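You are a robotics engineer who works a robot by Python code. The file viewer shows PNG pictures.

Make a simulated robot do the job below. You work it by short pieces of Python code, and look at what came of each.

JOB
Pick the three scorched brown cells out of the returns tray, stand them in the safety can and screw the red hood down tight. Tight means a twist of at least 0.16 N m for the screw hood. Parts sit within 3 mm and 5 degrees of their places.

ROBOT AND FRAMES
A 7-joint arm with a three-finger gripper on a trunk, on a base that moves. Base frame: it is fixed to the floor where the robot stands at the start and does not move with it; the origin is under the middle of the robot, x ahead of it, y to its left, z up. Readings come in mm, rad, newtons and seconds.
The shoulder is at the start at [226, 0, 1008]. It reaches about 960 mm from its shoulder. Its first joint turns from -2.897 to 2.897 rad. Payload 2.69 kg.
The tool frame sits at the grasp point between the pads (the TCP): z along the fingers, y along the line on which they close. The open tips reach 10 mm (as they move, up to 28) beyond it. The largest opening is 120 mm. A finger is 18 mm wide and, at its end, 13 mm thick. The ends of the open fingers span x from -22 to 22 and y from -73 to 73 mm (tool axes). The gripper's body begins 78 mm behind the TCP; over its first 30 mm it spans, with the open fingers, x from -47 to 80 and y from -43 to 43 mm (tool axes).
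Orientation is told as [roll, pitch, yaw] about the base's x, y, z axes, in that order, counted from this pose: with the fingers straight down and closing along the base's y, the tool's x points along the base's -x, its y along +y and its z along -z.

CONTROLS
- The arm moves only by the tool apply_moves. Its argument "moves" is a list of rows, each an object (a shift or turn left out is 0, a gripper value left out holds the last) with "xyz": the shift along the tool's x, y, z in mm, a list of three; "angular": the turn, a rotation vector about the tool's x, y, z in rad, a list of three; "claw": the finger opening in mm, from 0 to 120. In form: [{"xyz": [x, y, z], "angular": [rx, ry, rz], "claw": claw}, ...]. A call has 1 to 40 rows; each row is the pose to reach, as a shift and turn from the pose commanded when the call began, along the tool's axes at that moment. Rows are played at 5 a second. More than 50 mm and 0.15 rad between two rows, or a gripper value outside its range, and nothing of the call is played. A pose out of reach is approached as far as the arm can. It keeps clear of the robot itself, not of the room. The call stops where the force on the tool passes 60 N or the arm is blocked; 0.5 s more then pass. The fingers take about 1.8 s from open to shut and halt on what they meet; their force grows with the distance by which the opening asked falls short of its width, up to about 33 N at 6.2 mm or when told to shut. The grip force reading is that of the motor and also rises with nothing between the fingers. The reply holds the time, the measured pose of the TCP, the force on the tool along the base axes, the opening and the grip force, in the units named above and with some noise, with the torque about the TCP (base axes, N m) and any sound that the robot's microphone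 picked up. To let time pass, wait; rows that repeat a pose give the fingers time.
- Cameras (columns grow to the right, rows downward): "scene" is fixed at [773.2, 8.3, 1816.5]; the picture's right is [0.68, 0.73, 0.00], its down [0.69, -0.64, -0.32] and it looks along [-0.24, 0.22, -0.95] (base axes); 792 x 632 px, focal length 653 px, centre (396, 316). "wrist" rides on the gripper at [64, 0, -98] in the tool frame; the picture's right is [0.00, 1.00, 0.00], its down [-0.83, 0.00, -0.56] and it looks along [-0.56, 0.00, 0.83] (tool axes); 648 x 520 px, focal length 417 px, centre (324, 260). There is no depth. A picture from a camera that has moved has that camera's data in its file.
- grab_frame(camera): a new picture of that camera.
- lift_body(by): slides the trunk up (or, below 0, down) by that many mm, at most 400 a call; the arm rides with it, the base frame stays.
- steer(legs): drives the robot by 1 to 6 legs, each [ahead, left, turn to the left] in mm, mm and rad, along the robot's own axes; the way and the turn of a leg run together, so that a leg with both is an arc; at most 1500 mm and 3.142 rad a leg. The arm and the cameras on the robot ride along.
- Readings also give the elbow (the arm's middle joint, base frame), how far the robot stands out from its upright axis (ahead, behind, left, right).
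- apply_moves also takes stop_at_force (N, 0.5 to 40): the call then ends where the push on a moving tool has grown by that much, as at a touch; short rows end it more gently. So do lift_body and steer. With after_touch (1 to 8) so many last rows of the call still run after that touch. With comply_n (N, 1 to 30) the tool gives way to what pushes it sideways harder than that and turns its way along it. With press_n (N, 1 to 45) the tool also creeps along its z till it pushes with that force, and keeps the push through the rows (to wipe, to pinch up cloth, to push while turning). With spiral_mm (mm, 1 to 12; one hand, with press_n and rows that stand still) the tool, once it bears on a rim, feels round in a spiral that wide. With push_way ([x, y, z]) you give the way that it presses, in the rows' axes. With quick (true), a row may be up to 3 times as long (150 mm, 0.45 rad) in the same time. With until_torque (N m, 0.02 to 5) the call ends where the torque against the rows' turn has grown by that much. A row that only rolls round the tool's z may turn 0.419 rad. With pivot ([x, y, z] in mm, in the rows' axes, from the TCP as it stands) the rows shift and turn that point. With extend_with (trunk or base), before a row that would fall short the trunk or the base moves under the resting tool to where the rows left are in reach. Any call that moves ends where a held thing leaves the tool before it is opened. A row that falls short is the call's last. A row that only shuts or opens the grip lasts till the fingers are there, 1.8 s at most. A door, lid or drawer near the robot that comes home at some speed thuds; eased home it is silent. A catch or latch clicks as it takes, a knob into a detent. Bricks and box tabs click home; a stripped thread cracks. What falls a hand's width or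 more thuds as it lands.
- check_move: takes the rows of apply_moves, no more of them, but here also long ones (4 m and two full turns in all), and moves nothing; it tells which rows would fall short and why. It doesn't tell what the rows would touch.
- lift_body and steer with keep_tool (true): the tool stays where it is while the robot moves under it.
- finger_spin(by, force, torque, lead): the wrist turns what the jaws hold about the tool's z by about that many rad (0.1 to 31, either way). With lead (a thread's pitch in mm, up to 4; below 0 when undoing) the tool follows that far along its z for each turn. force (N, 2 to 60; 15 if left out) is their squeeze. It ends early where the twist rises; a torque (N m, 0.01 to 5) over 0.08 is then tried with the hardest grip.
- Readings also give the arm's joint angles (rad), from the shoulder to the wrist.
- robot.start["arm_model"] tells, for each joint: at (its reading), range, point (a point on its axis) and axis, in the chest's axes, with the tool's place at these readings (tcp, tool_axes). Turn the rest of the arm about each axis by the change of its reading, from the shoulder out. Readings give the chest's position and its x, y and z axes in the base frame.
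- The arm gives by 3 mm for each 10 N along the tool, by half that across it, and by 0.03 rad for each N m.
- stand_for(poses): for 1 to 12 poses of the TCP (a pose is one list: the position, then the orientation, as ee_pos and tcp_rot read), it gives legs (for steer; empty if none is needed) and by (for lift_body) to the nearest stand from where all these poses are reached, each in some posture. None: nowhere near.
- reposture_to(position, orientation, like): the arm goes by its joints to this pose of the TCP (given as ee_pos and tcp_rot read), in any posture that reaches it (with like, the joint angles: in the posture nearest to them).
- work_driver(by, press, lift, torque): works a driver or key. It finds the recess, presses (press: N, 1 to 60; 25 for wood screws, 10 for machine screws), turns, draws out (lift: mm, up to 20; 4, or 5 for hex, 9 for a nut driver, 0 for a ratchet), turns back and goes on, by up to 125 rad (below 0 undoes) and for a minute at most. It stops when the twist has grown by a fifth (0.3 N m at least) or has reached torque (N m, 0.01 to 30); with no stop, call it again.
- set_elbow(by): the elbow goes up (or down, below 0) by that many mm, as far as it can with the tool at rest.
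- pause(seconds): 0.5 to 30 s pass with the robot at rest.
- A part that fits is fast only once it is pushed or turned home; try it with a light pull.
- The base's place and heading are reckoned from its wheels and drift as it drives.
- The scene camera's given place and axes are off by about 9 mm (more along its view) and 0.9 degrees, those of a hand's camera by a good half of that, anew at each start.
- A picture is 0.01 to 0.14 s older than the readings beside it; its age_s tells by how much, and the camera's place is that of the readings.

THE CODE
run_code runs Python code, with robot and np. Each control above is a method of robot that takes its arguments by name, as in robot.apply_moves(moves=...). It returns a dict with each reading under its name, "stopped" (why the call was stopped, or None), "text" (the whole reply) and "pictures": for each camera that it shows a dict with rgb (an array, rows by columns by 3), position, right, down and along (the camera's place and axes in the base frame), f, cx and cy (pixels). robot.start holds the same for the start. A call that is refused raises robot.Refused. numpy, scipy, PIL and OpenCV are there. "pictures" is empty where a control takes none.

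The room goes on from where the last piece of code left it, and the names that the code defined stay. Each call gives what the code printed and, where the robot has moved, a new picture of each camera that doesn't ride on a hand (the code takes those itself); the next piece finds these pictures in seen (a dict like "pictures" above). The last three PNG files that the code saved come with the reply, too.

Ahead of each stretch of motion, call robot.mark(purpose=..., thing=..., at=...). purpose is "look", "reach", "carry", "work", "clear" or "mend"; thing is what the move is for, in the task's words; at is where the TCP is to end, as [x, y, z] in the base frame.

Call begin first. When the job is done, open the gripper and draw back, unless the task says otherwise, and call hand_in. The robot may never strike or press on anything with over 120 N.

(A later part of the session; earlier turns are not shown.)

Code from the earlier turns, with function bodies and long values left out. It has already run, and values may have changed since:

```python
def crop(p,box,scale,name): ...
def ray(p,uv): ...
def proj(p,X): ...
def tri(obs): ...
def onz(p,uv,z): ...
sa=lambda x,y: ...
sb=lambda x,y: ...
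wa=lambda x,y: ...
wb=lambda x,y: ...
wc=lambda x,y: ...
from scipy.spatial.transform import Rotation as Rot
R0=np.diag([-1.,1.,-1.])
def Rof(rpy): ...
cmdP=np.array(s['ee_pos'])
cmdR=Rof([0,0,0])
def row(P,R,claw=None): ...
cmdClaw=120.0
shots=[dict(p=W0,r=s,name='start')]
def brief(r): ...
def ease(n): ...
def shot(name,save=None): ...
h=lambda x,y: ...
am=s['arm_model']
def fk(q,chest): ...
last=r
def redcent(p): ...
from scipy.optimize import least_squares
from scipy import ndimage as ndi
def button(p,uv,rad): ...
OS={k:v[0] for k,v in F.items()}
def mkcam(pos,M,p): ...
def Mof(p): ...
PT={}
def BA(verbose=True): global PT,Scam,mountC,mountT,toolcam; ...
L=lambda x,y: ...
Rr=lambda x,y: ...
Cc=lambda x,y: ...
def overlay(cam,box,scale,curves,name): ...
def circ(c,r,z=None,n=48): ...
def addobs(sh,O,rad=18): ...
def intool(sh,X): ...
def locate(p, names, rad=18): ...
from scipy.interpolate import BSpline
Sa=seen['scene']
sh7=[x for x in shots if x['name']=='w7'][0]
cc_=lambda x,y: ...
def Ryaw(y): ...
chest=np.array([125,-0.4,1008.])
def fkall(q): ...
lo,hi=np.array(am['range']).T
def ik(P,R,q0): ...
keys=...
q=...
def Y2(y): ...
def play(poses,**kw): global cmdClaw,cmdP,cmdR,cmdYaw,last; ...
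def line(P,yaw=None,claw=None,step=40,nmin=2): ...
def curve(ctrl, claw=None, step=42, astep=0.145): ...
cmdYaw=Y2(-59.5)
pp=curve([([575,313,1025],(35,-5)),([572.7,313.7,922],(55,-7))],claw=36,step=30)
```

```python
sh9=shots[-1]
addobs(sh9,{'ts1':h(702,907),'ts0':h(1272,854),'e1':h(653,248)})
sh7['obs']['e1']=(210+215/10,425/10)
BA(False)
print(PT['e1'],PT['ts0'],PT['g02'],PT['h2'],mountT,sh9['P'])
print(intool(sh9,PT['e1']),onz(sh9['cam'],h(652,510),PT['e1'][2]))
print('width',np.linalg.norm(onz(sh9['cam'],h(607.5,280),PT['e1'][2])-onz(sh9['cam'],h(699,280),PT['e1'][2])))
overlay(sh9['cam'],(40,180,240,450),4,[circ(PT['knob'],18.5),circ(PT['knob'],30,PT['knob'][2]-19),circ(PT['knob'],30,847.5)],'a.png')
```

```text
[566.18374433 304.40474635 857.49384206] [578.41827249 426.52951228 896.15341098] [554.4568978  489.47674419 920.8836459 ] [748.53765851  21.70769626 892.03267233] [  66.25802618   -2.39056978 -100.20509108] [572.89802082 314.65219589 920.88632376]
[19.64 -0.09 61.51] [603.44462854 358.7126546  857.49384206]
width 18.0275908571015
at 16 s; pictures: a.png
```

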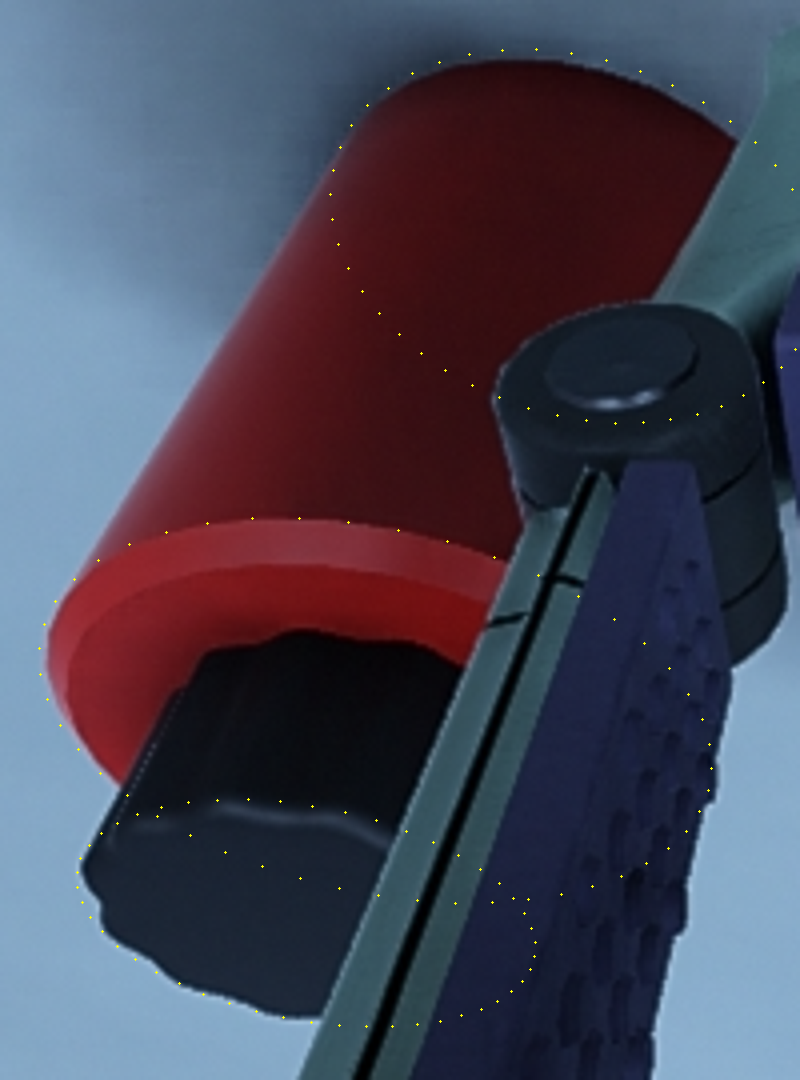

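```python
r=play(line(cmdP+[0,0,-40.7],step=12),stop_at_force=4)
W10=shot('w10');crop(W10,(200,110,460,370),4,'a.png')
if not r['stopped']:
    r=play([(cmdP,cmdYaw,0)])
    W11=shot('w11');crop(W11,(200,110,460,370),4,'b.png')
```

```text
{'stopped': None, 'time_s': 18.3, 'ee_pos': [573.9, 314.6, 882.1], 'tcp_rot': [-0.002, -0.12, 0.963], 'contact_force': [-0.5, 0.2, 0.2], 'wrist_torque': [0.01, 0.0, 0.0], 'finger_gap': 35.8, 'grasp_force': 0.2, 'joint angles': [0.274, 1.669, -1.347, 1.977, -1.475, 1.651, -2.384], 'chest position': [125.0, 0.0, 1008.9]}
["joints allow a turn about the tool's z of: [5.411, -0.524]"]
elbow [579.4, -61.6, 1052.7] cmd [572.7 313.7 881.3]
{'stopped': None, 'time_s': 19.3, 'ee_pos': [573.5, 314.9, 882.1], 'tcp_rot': [-0.002, -0.12, 0.963], 'contact_force': [0.4, 0.2, -0.5], 'wrist_torque': [-0.01, 0.01, 0.01], 'finger_gap': 18.3, 'grasp_force': 33.4, 'joint angles': [0.272, 1.669, -1.347, 1.979, -1.475, 1.651, -2.382], 'chest position': [125.0, 0.0, 1008.9]}
['mean force: [-0.04, -0.13, 0.04]', "joints allow a turn about the tool's z of: [5.411, -0.524]"]
elbow [579.4, -61.6, 1052.7] cmd [572.7 313.7 881.3]
at 19 s; pictures: scene, a.png, b.png
```

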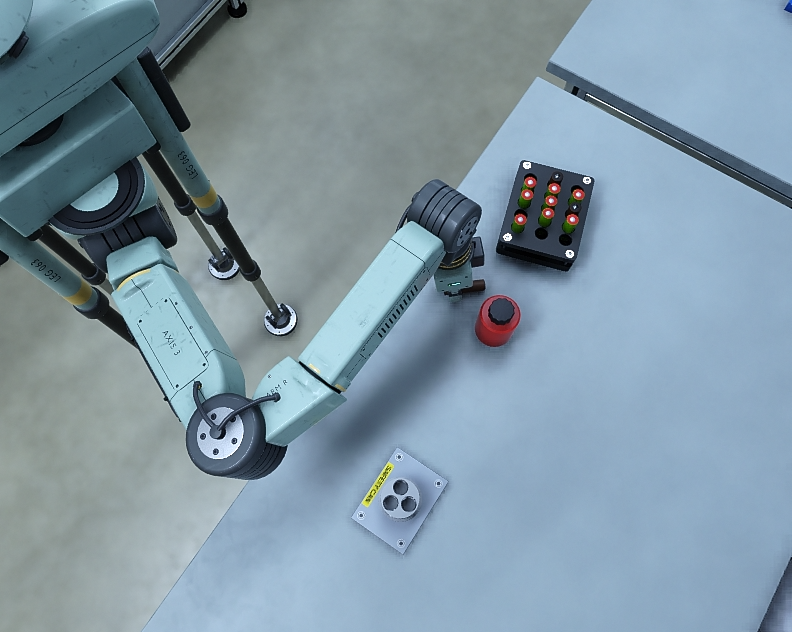

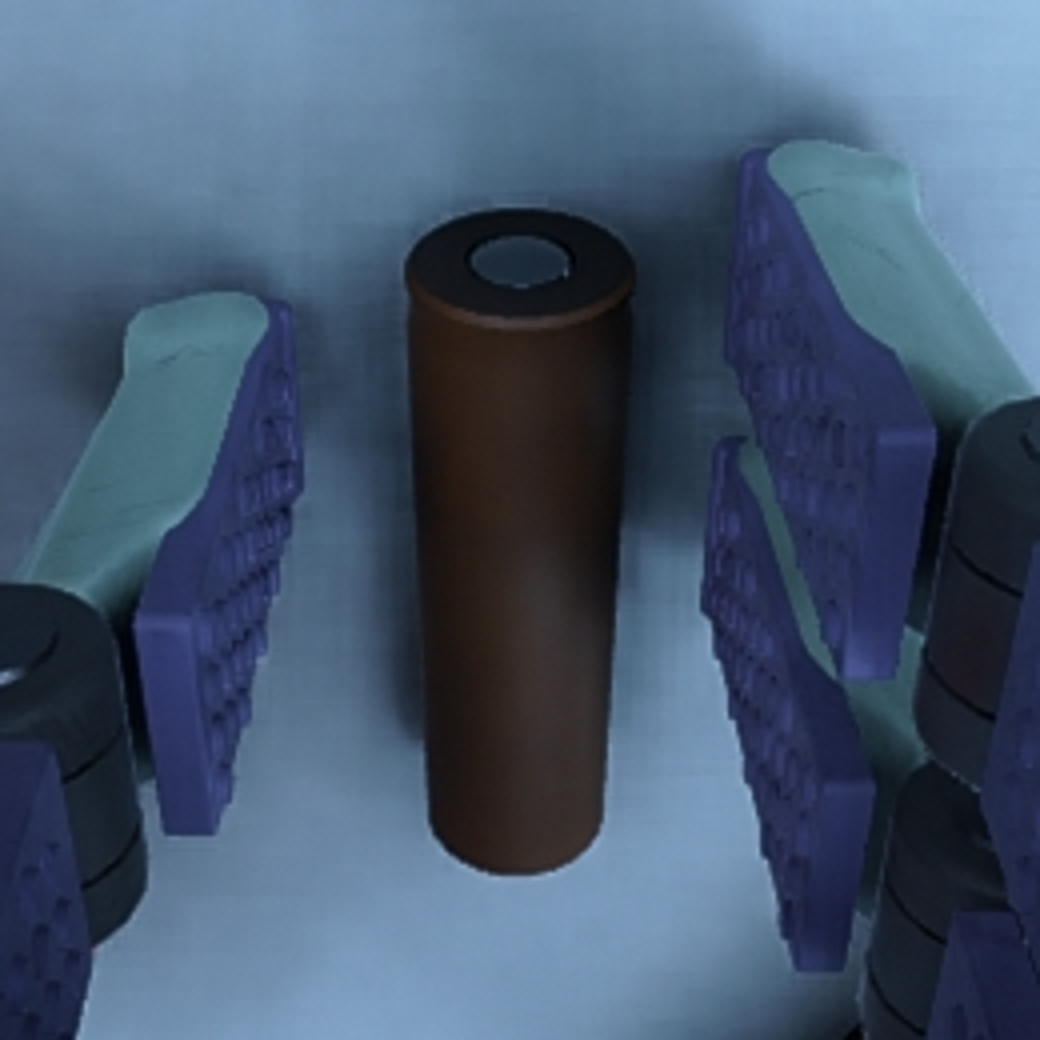

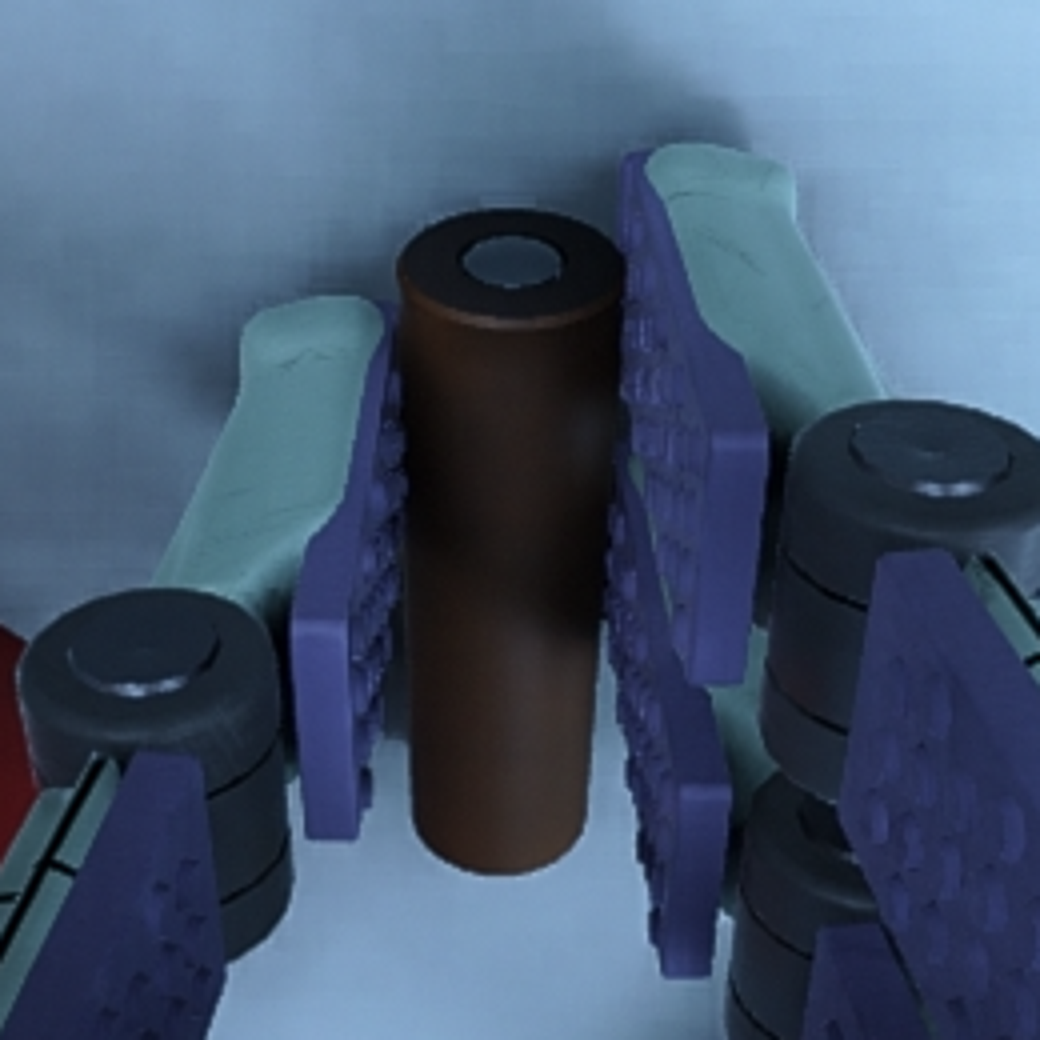

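```python
c10=lambda x,y:(200+x/4,110+y/4)
addobs([x for x in shots if x['name']=='w10'][0],{'e1':c10(521,263)})
robot.mark(purpose='mend',thing='fallen scorched brown cell',at=[749,0,918])
r=play(line(cmdP+[0,-8,70],claw=0,step=18))
W12=shot('w12');crop(W12,(200,110,460,370),4,'b.png')
```

```text
{'stopped': None, 'time_s': 20.8, 'ee_pos': [571.8, 305.8, 951.4], 'tcp_rot': [-0.002, -0.12, 0.963], 'contact_force': [0.6, -0.4, -0.3], 'wrist_torque': [0.04, -0.02, 0.01], 'finger_gap': 18.3, 'grasp_force': 32.7, 'joint angles': [0.276, 1.756, -1.225, 1.925, -1.353, 1.737, -2.403], 'chest position': [125.0, 0.0, 1009.0]}
["joints allow a turn about the tool's z of: [5.411, -0.524]"]
elbow [572.4, -66.0, 1087.8] cmd [572.7 305.7 951.3]
at 21 s; pictures: scene, b.png
```

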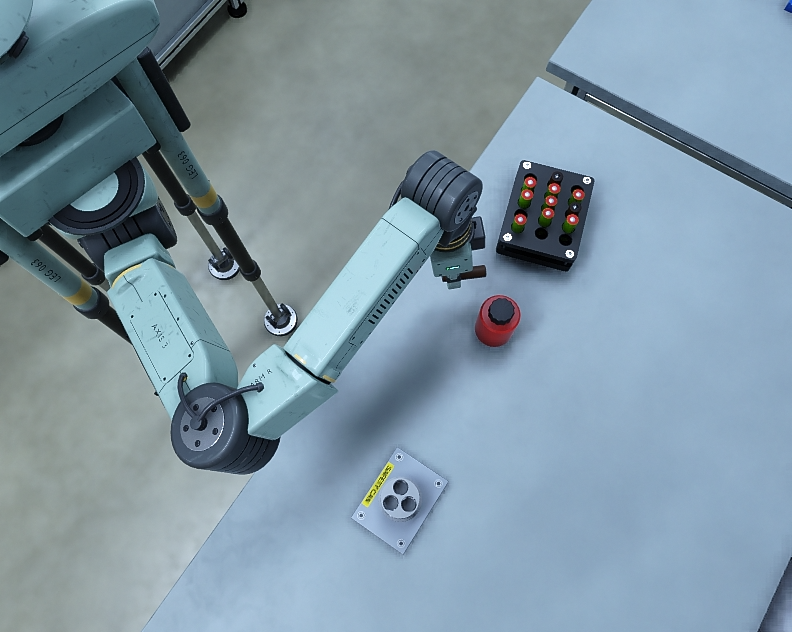

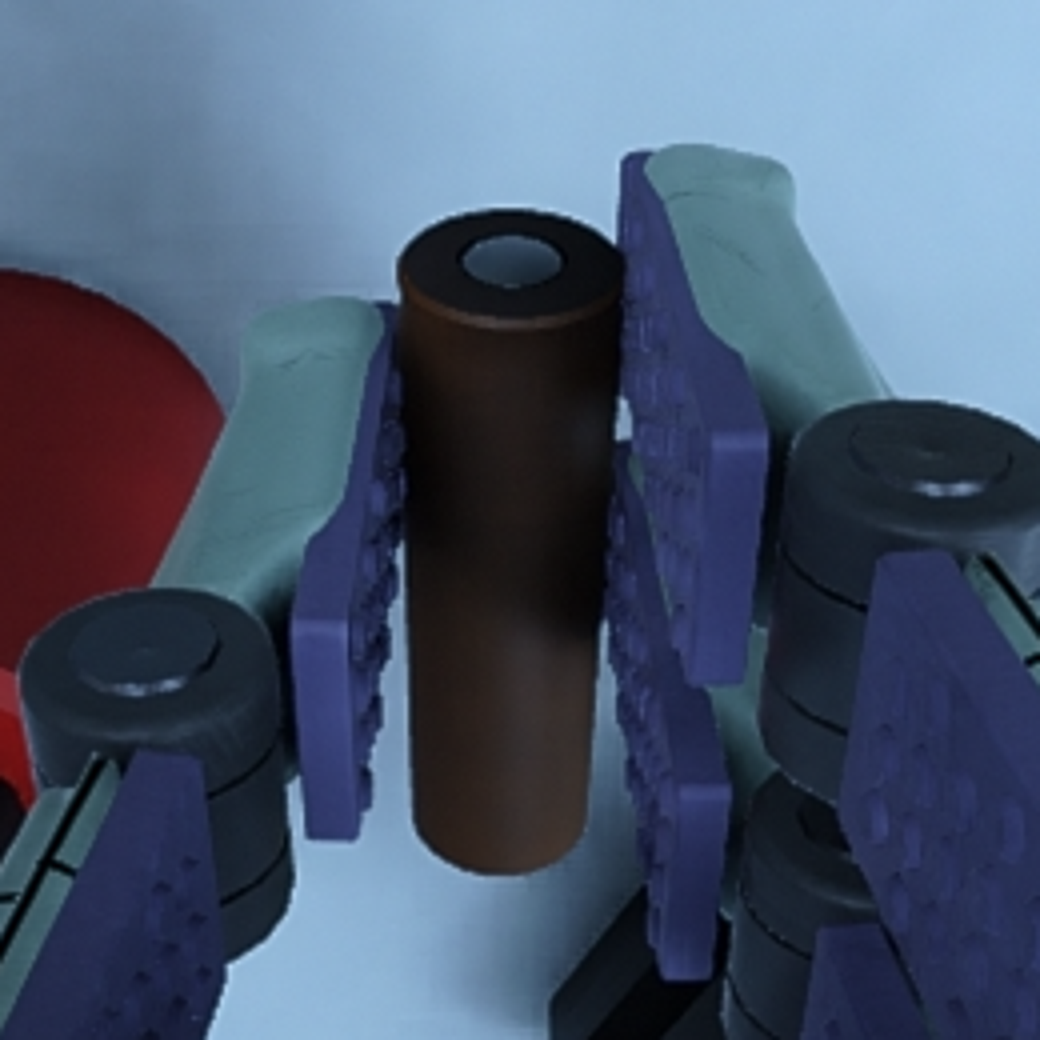

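```python
BA(False);sh10=[x for x in shots if x['name']=='w10'][0];print(intool(sh10,PT['e1']),PT['e1'],PT['h2'])
pp=curve([([578,265,990],(48,-4)),([620,185,1000],(12,12)),([700,70,1005],(-42,45)),([749,-3,982],(-90,83))],claw=0,step=28,astep=0.14)
print(len(pp),robot.check_move(moves=[row(P,Ryaw(y)) for P,y,c in pp])['text'])
r=play(pp)
W13=shot('w13','a.png')
```

```text
[15.2   0.59 21.81] [566.21157861 304.45539343 858.49155929] [748.50522716  21.83488641 892.2131077 ]
33 every row is in reach
{'stopped': None, 'time_s': 27.7, 'ee_pos': [750.0, -1.9, 981.6], 'tcp_rot': [-0.016, 1.45, -1.587], 'contact_force': [-0.4, -0.2, -0.5], 'wrist_torque': [0.01, 0.0, -0.02], 'finger_gap': 18.3, 'grasp_force': 33.2, 'joint angles': [1.159, 1.4, -1.382, 1.503, -0.363, 1.288, -1.351], 'chest position': [125.7, 0.1, 1009.7]}
["joints allow a turn about the tool's z of: [5.061, -2.094]"]
elbow [398.1, -311.1, 954.7] cmd [749.  -3. 982.]
at 28 s; pictures: scene, a.png
```

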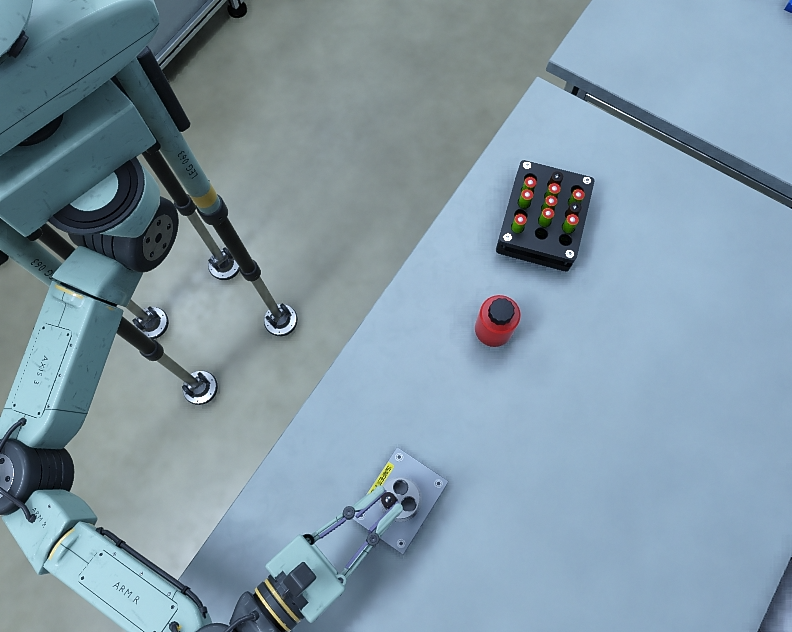

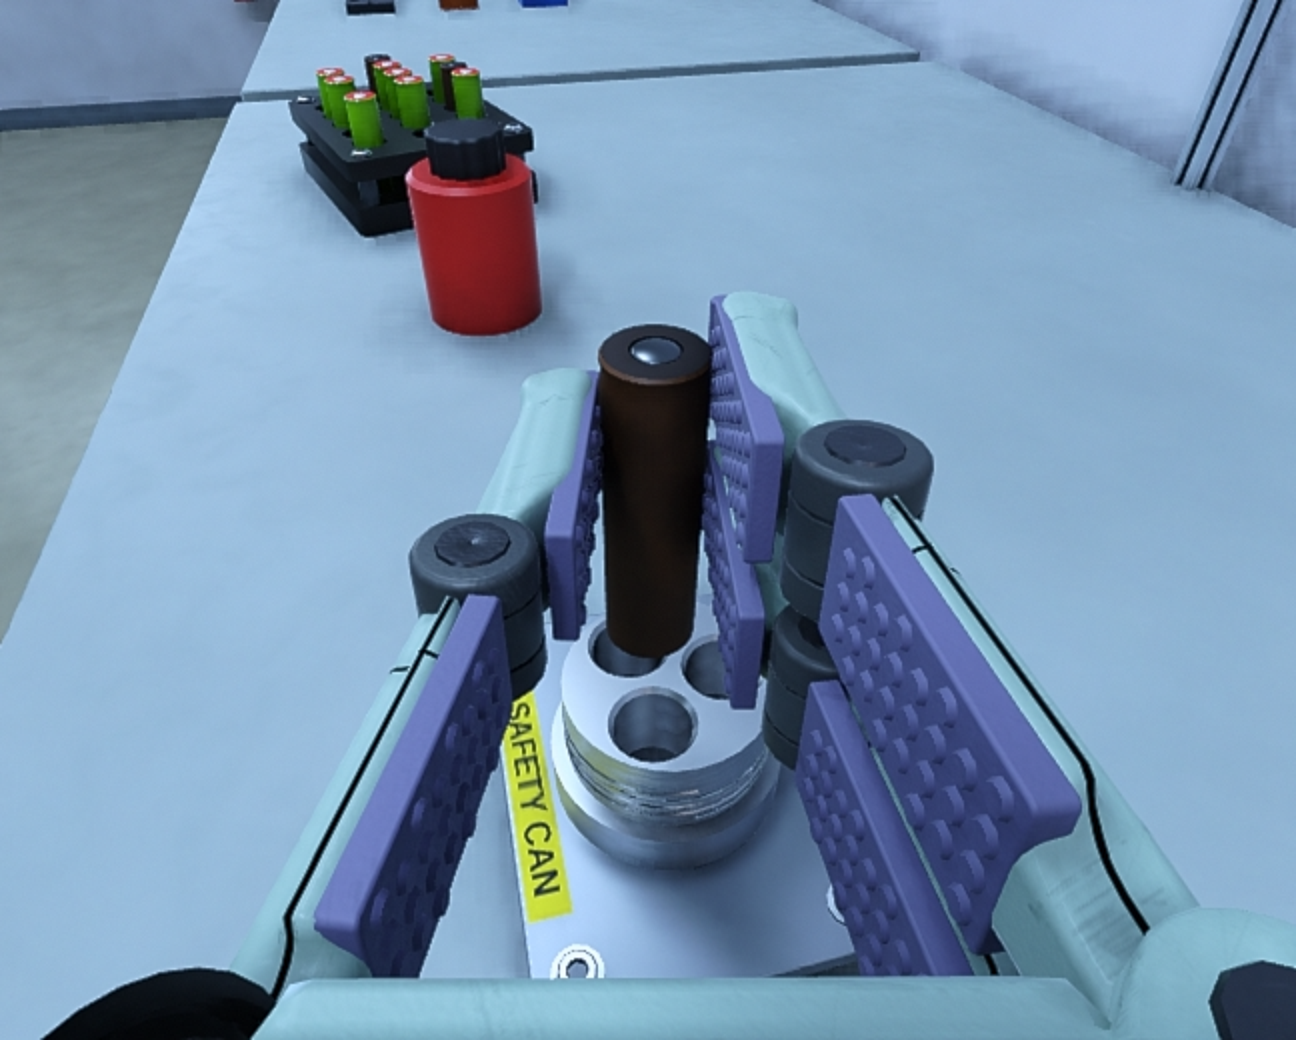

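```python
sh13=shots[-1]
crop(W13,(270,290,400,440),8,'a.png')
def tl(sh,pts):return np.array(pts,float)@sh['R'].T+sh['P']
cs=[tl(sh7,[[x,y,z] for y in np.linspace(-30,30,20)]) for x,z in((-47,-78),(-47,-108),(-47,-138))]+[tl(sh7,[[0,0,z] for z in np.linspace(-235,28,40)])]
c=dict(Scam);c['rgb']=Sa['rgb'];overlay(c,(450,200,560,320),8,cs,'b.png')
crop(seen['scene'],(190,450,450,632),4,'c.png')
```

```text
at 28 s; pictures: a.png, b.png, c.png
```

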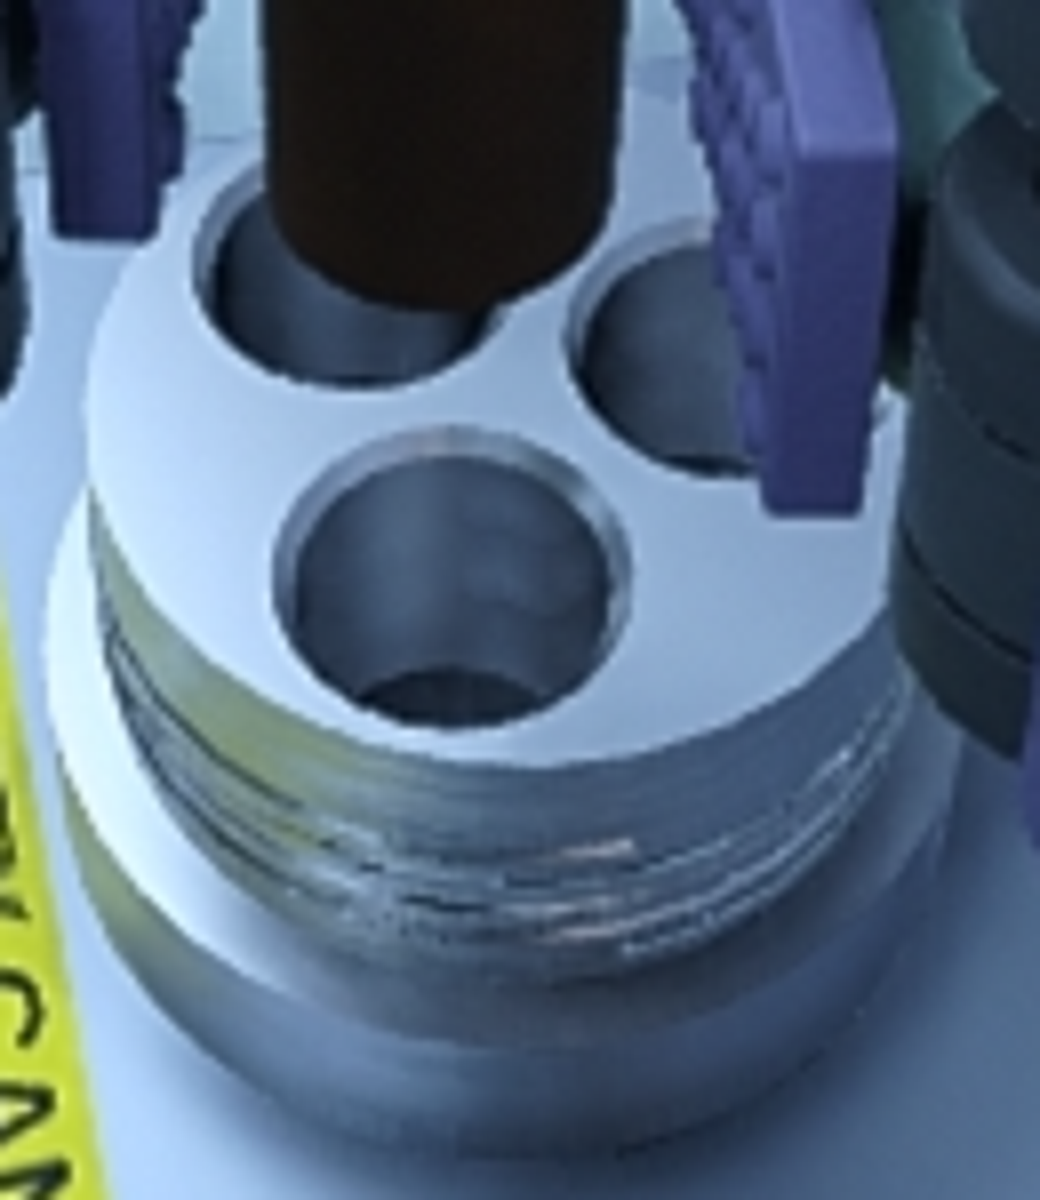

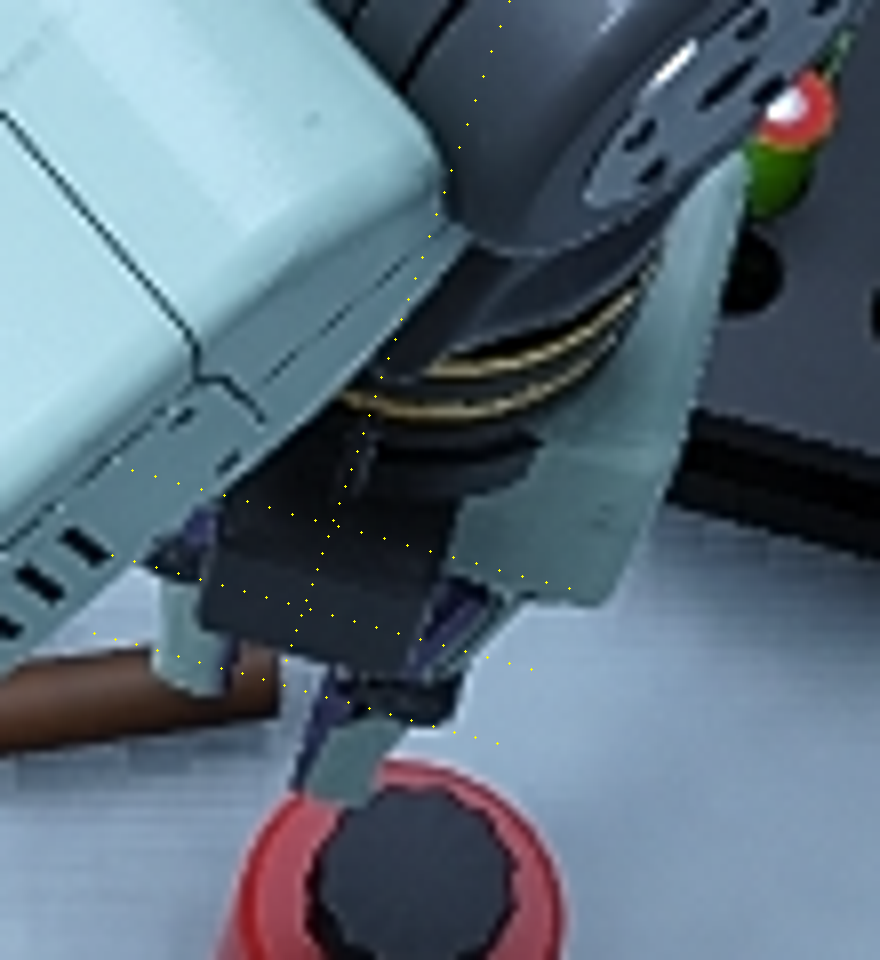

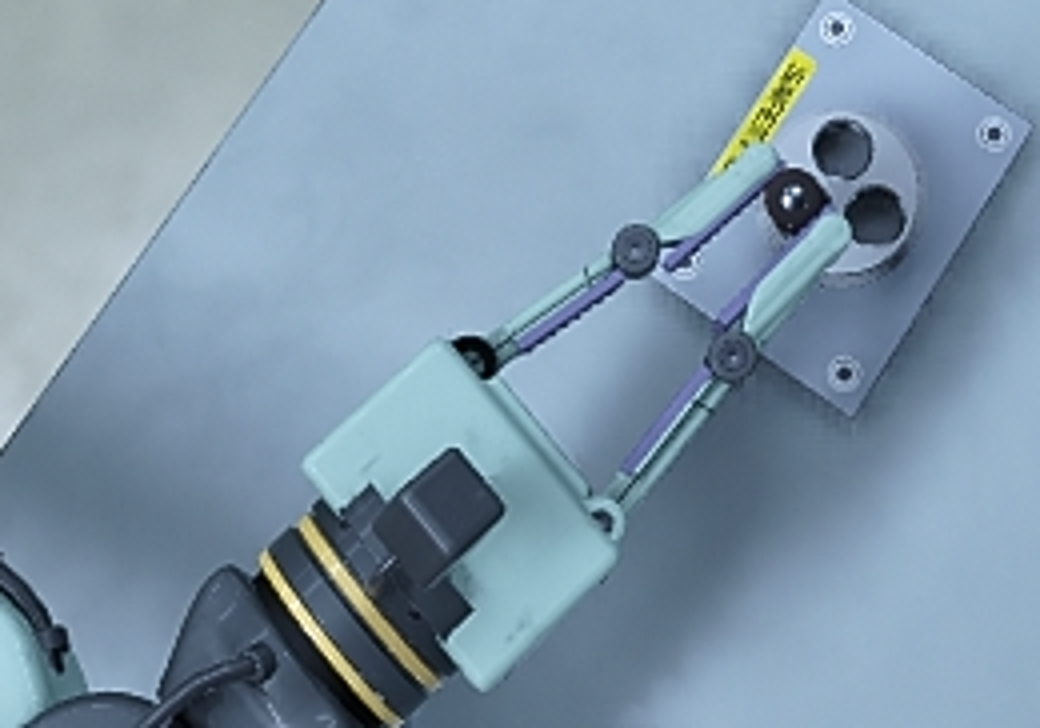

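```python
c13=lambda x,y:(270+x/8,290+y/8)
addobs(sh13,{'h2':c13(452,573),'cs2':h(578,966),'knob':h(464,129),'ts0':h(361,153),'ts1':h(516,128),'ts2':h(303,101)})
BA()
cam=sh13['cam'];zh=PT['h2'][2]
print([onz(cam,c13(*u),zh).round(1) for u in((272,580),(632,580),(452,425),(452,731))])
# bore floor: far edge
o,d=ray(cam,c13(455,667));t=(PT['h2'][1]+9.7-o[1])/d[1];print('floor',o+d*t)
top=onz(toolcam,c10(512,263),21.8);ax=np.array([-np.cos(0.12),0,np.sin(0.12)]);bot=top+65*ax
print(top,bot,tl(sh13,[top,bot]),sh13['P'])
print('scene top',onz(Scam,(190+795/4,450+199/4),tl(sh13,[top])[0][2]))
cc=(PT['h0']+PT['h1']+PT['h2'])/3
overlay(cam,(270,290,400,440),8,[circ(PT[k],10.8) for k in('h0','h1','h2')]+[circ(cc,26.5),circ(tl(sh13,[bot])[0],9.15),circ(cc,30,cc[2]-23),circ(cc,30,cc[2]-37)],'a.png')
```

```text
cost 875.7513187957569 213
mount [ 2.47 -2.55 -2.34] [-0.0059 -0.0085 -0.0075] sd [0.2642 0.21   0.2996 0.0014 0.0015 0.0015]
scene [15.6 -4.8  6.3] [-0.0065  0.0005  0.0048]
start [ 1.14 -0.04 -0.35] [-0.0002  0.0002  0.0013]
w1 [-0.23  1.05  0.36] [-0.0014 -0.0009  0.0015]
w2 [ 0.18 -0.55 -0.19] [-0.0016 -0.0003 -0.0015]
w3 [-1.16  0.32  0.32] [ 0.0005 -0.0001  0.0011]
w4 [0.88 0.44 0.78] [ 0.0004 -0.0015  0.001 ]
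w6 [-0.38 -0.09  0.15] [-0.0002  0.0004  0.001 ]
w7 [-0.08  0.02 -0.22] [ 0.0017  0.0008 -0.0002]
w9 [ 0.5  -0.23 -0.59] [-0.0007 -0.0016 -0.0001]
w10 [-0.02 -0.22 -0.11] [-0.0001 -0.      0.    ]
w13 [-0.75 -0.35 -0.05] [0.0003 0.0023 0.001 ]
bA [565.7 470.2 921. ] [0.3 0.3 0.5]
bB [563.8 547.7 921. ] [0.6 0.5 0.9]
bC [620.  528.6 921.3] [0.5 0.3 0.6]
cs0 [708.8  76.5 857.5] [0.6 0.6 0.7]
cs1 [774.6  92.5 857.5] [0.6 0.6 0.7]
cs2 [732.2 -17.7 857.6] [0.6 0.5 0.7]
e1 [566.3 304.3 858.8] [0.4 0.4 1.1]
g00 [577.1 451.  921.5] [0.3 0.3 0.4]
g02 [554.3 489.6 921.4] [0.3 0.3 0.4]
g03 [542.8 508.9 921.4] [0.3 0.3 0.4]
g11 [598.5 489.8 921.5] [0.3 0.3 0.4]
g12 [587.1 509.1 921.4] [0.3 0.3 0.4]
g13 [575.6 528.3 921.5] [0.3 0.3 0.4]
g21 [631.3 509.2 921.5] [0.4 0.3 0.4]
g23 [608.4 547.8 921.5] [0.4 0.3 0.5]
h0 [743.6  47.6 893.6] [0.7 0.6 0.7]
h1 [767.3  40.7 893.6] [0.7 0.7 0.7]
h2 [749.4  23.3 893.5] [0.6 0.6 0.7]
knob [662.8 319.8 939.7] [0.4 0.5 0.5]
ts0 [578.5 426.7 896.6] [0.4 0.4 0.5]
ts1 [663.9 476.4 896.2] [0.4 0.3 0.5]
ts2 [510.2 541.4 896.4] [0.4 0.4 0.5]
[array([738.8,  22.6, 893.5]), array([760.1,  22.6, 893.5]), array([749.5,  33.9, 893.5]), array([749.3,  12.4, 893.5])]
floor [749.91805906  33.01572622 868.95811335]
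[15.10894374 -0.19550979 21.8       ] [-49.42361759  -0.19550979  29.58129347] [[749.08978771  21.20899968 993.93016605]
 [748.81724773  21.17586383 928.93074587]] [749.24897007  -2.249132   981.55078302]
scene top [749.40606603  21.93264376 993.93016605]
at 28 s; pictures: a.png
```

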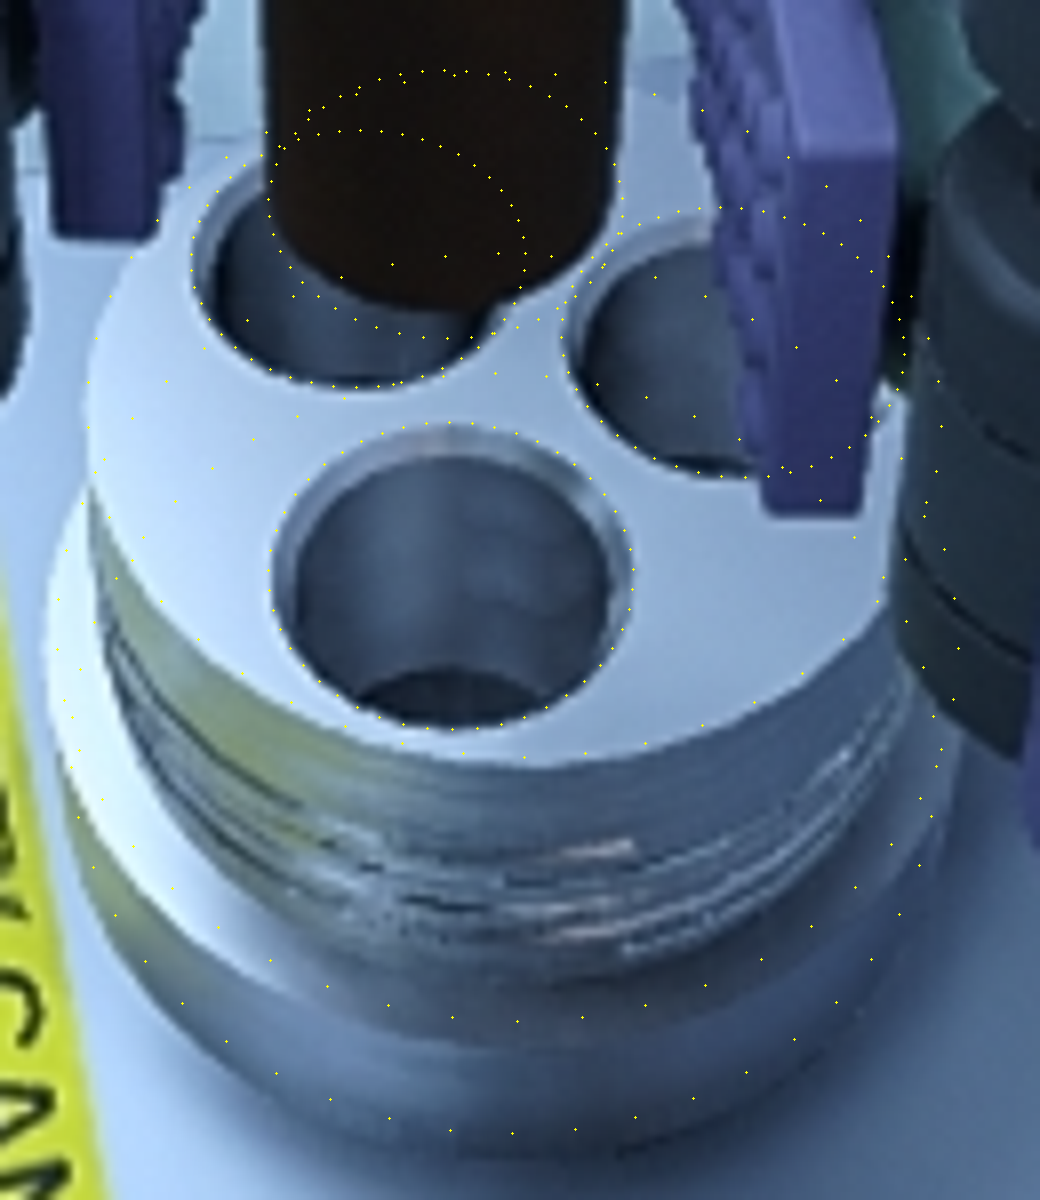

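```python
def resid(th=0.7):
    for x in shots:
        if 'obs' in x:
            for k,uv in x['obs'].items():
                if k in PT:
                    e=proj(x['cam'],PT[k])-uv
                    if np.abs(e).max()>th:print(x['name'],k,np.round(uv,1),e.round(2))
    for k,uv in OS.items():
        e=proj(Scam,PT[k])-uv
        if np.abs(e).max()>th*.6:print('scene',k,e.round(2))
resid()
```

```text
start cs2 [ 73.2 434.9] [0.79 0.29]
w2 ts0 [337.  227.5] [-0.12 -0.91]
w3 ts1 [502. 252.] [-0.08  0.78]
w9 ts1 [351.  453.5] [0.74 1.17]
w9 ts0 [636. 427.] [-187.94  -54.29]
w13 knob [232.   64.5] [-0.48  1.02]
w13 ts1 [258.  64.] [-1.05  0.07]
w13 ts2 [151.5  50.5] [ 1.15 -0.97]
at 28 s; pictures: none, as the robot has not moved
```

```python
sh9['obs']['ts2']=sh9['obs'].pop('ts0')
BA();resid()
cam=sh13['cam']
def edge(p,a,b):
    # subpixel place of the strongest step between picture points a and b
    a=np.array(a,float);b=np.array(b,float);n=int(np.linalg.norm(b-a)*8);t=np.linspace(0,1,n);P=a+np.outer(t,b-a)
    v=np.stack([ndi.map_coordinates(p['rgb'][...,c].astype(float),[P[:,1]-.5,P[:,0]-.5],order=3) for c in range(3)],1)
    g=np.linalg.norm(ndi.gaussian_filter1d(v,4,axis=0,order=1),axis=1);return P[np.argmax(g)]
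for v in(200,215,280,300,310):
    l=edge(W13,(299,v),(309,v));rr=edge(W13,(342,v),(351,v));print(v,l,rr)
print('bottom',edge(W12,(325,322),(325,334)),'top',edge(W12,(328,157),(328,165)))
print(intool(sh10,PT['e1']))
top=onz(toolcam,c10(512,263),intool(sh10,PT['e1'])[2])
for L_ in(63,64,65):
    b=top+L_*ax;print(L_,proj(toolcam,b+9.15*np.array([-np.sin(.12),0,-np.cos(.12)])),tl(sh13,[b]))
```

```text
cost 66.81160945573016 213
mount [ 2.41 -2.62 -2.4 ] [-0.0063 -0.0082 -0.0082] sd [0.2617 0.1998 0.2959 0.0013 0.0014 0.0014]
scene [14.3 -6.2  5.8] [-0.0052 -0.0012  0.0045]
start [ 1.21 -0.25 -0.43] [-0.0008  0.0003  0.0008]
w1 [-0.2   0.88  0.29] [-0.0015 -0.0008  0.0013]
w2 [ 0.32 -0.55 -0.26] [-0.0017 -0.0002 -0.0014]
w3 [-0.98  0.37  0.18] [0.0002 0.     0.0012]
w4 [1.05 0.5  0.57] [ 0.0005 -0.001   0.0012]
w6 [-0.22 -0.08  0.08] [-0.      0.0005  0.001 ]
w7 [-0.18  0.1  -0.14] [ 0.0016  0.001  -0.0002]
w9 [ 0.23 -0.19  0.01] [-0.0003  0.      0.0002]
w10 [-0.16 -0.07 -0.08] [-0.      0.0001 -0.    ]
w13 [-0.62 -0.47 -0.17] [-0.0007  0.0016  0.0007]
bA [566.  470.2 920.6] [0.3 0.3 0.5]
bB [564.1 547.8 920.5] [0.6 0.5 0.9]
bC [620.4 528.7 920.8] [0.5 0.3 0.6]
cs0 [709.1  76.4 857.2] [0.6 0.6 0.7]
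cs1 [774.9  92.3 857.2] [0.6 0.6 0.7]
cs2 [732.5 -17.9 857.2] [0.6 0.6 0.7]
e1 [566.1 304.4 859. ] [0.3 0.4 1.1]
g00 [577.4 450.9 921.1] [0.3 0.3 0.4]
g02 [554.5 489.6 921. ] [0.3 0.3 0.4]
g03 [543.  508.9 921. ] [0.3 0.3 0.4]
g11 [598.9 489.8 921. ] [0.3 0.3 0.4]
g12 [587.4 509.1 921. ] [0.3 0.3 0.4]
g13 [575.9 528.4 921. ] [0.3 0.3 0.4]
g21 [631.7 509.3 921.1] [0.4 0.3 0.4]
g23 [608.7 547.9 921.1] [0.4 0.3 0.4]
h0 [743.9  47.4 893.3] [0.6 0.6 0.7]
h1 [767.6  40.5 893.3] [0.7 0.7 0.7]
h2 [749.6  23.2 893.3] [0.5 0.6 0.7]
knob [663.3 319.6 939.4] [0.4 0.5 0.5]
ts0 [579.1 426.1 895.7] [0.3 0.4 0.4]
ts1 [664.3 476.5 895.7] [0.4 0.3 0.4]
ts2 [510.7 541.6 895.6] [0.4 0.4 0.4]
start cs2 [ 73.2 434.9] [0.89 0.27]
w13 knob [232.   64.5] [-0.45  0.9 ]
w13 ts1 [258.  64.] [-1.13 -0.02]
w13 ts2 [151.5  50.5] [ 1.12 -1.08]
200 [299.50632911 200.        ] [346.18309859 200.        ]
215 [300.64556962 215.        ] [346.69014085 215.        ]
280 [302.16455696 280.        ] [349.35211268 280.        ]
300 [302.79746835 300.        ] [347.83098592 300.        ]
310 [303.05063291 310.        ] [346.94366197 310.        ]
bottom [325.         328.94736842] top [328.         162.20634921]
[15.31  0.52 21.34]
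63 [325.84443612 329.51193293] [[748.99402385  20.57092322 931.00329359]]
64 [325.814377  331.1432258] [[748.99054259  20.5694397  930.00330075]]
65 [325.78455694 332.7615447 ] [[748.98706133  20.56795618 929.00330791]]
at 28 s; pictures: none, as the robot has not moved
```

```python
r=play(line(cmdP+[0.5,1.5,-30],claw=0,step=12),stop_at_force=4)
W14=shot('w14');crop(W14,(270,260,400,390),8,'a.png')
Sx=robot.grab_frame(camera='scene')['pictures']['scene']
def sview(Sx,box,sc,curves,name):
    c=dict(Scam);c['rgb']=Sx['rgb'];overlay(c,box,sc,curves,name)
sview(Sx,(370,475,425,525),18,[circ(PT['h2'],9.15,964),circ(PT['h0'],10.2),circ(PT['h1'],10.2)],'b.png')
```

```text
{'stopped': None, 'time_s': 29.4, 'ee_pos': [750.6, -1.4, 952.5], 'tcp_rot': [-0.013, 1.45, -1.58], 'contact_force': [0.3, -0.3, -0.6], 'wrist_torque': [-0.03, 0.02, 0.01], 'finger_gap': 18.3, 'grasp_force': 33.6, 'joint angles': [1.159, 1.356, -1.408, 1.499, -0.396, 1.288, -1.384], 'chest position': [125.8, 0.1, 1009.7]}
["joints allow a turn about the tool's z of: [5.236, -1.92]"]
elbow [399.1, -309.4, 938.9] cmd [749.5  -1.5 952. ]
at 29 s; pictures: scene, a.png, b.png
```

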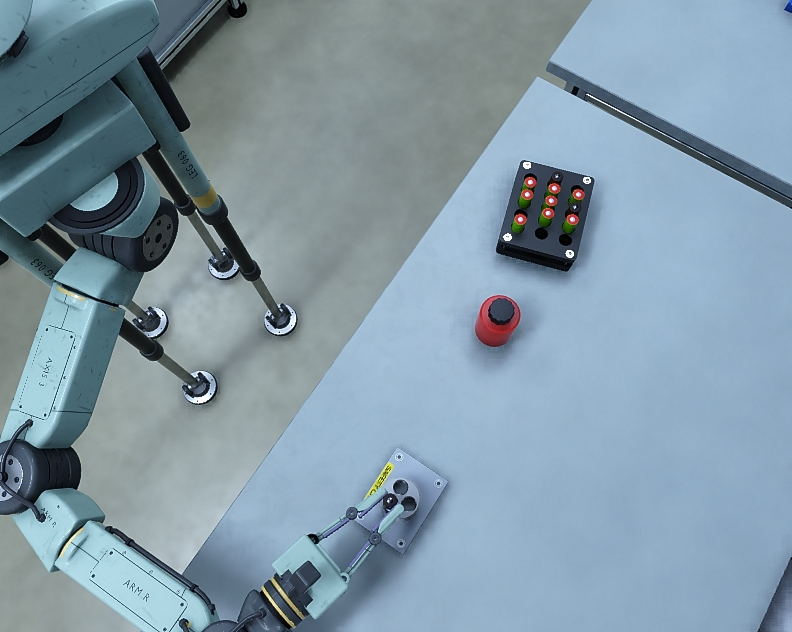

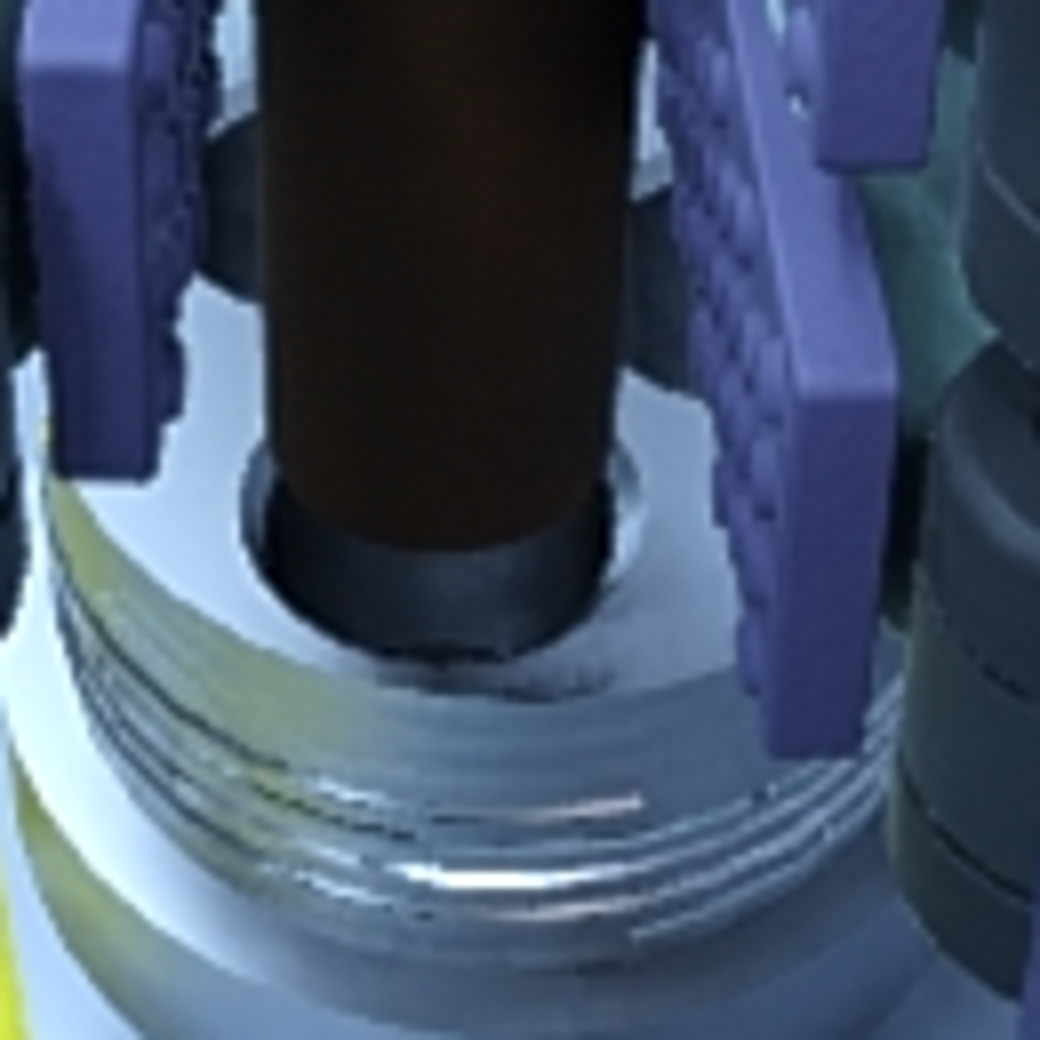

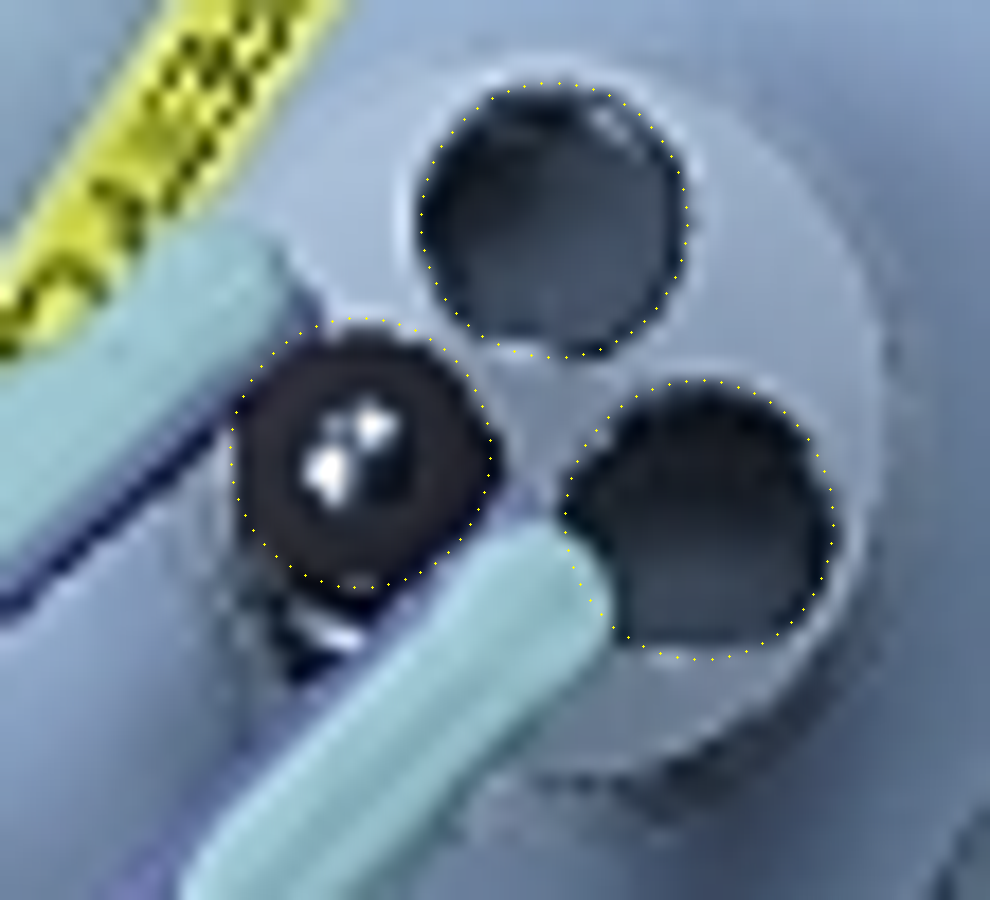

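```python
r=play([(cmdP+[0,0.2,-d],cmdYaw,0) for d in(2.5,5.5,8.5,12,16,20,24,27,29,30.5,32,33)],stop_at_force=4)
W15=shot('w15','a.png')
```

```text
{'stopped': "stopped in row 11: the force on the tool changed by as much as was asked; the commanded pose now lies on the row's line, as far along as the tool got", 'time_s': 32.0, 'ee_pos': [750.1, -1.1, 923.3], 'tcp_rot': [0.005, 1.451, -1.566], 'contact_force': [1.5, -0.8, 0.5], 'wrist_torque': [0.0, -0.08, 0.02], 'finger_gap': 18.3, 'grasp_force': 32.8, 'joint angles': [1.166, 1.323, -1.45, 1.492, -0.412, 1.288, -1.435], 'chest position': [125.7, 0.1, 1010.0]}
["joints allow a turn about the tool's z of: [5.236, -1.92]", "stopped in row 11: the force on the tool changed by as much as was asked; the commanded pose now lies on the row's line, as far along as the tool got"]
elbow [394.8, -310.5, 924.2] cmd [750.1  -1.1 923.3]
at 32 s; pictures: scene, a.png
```

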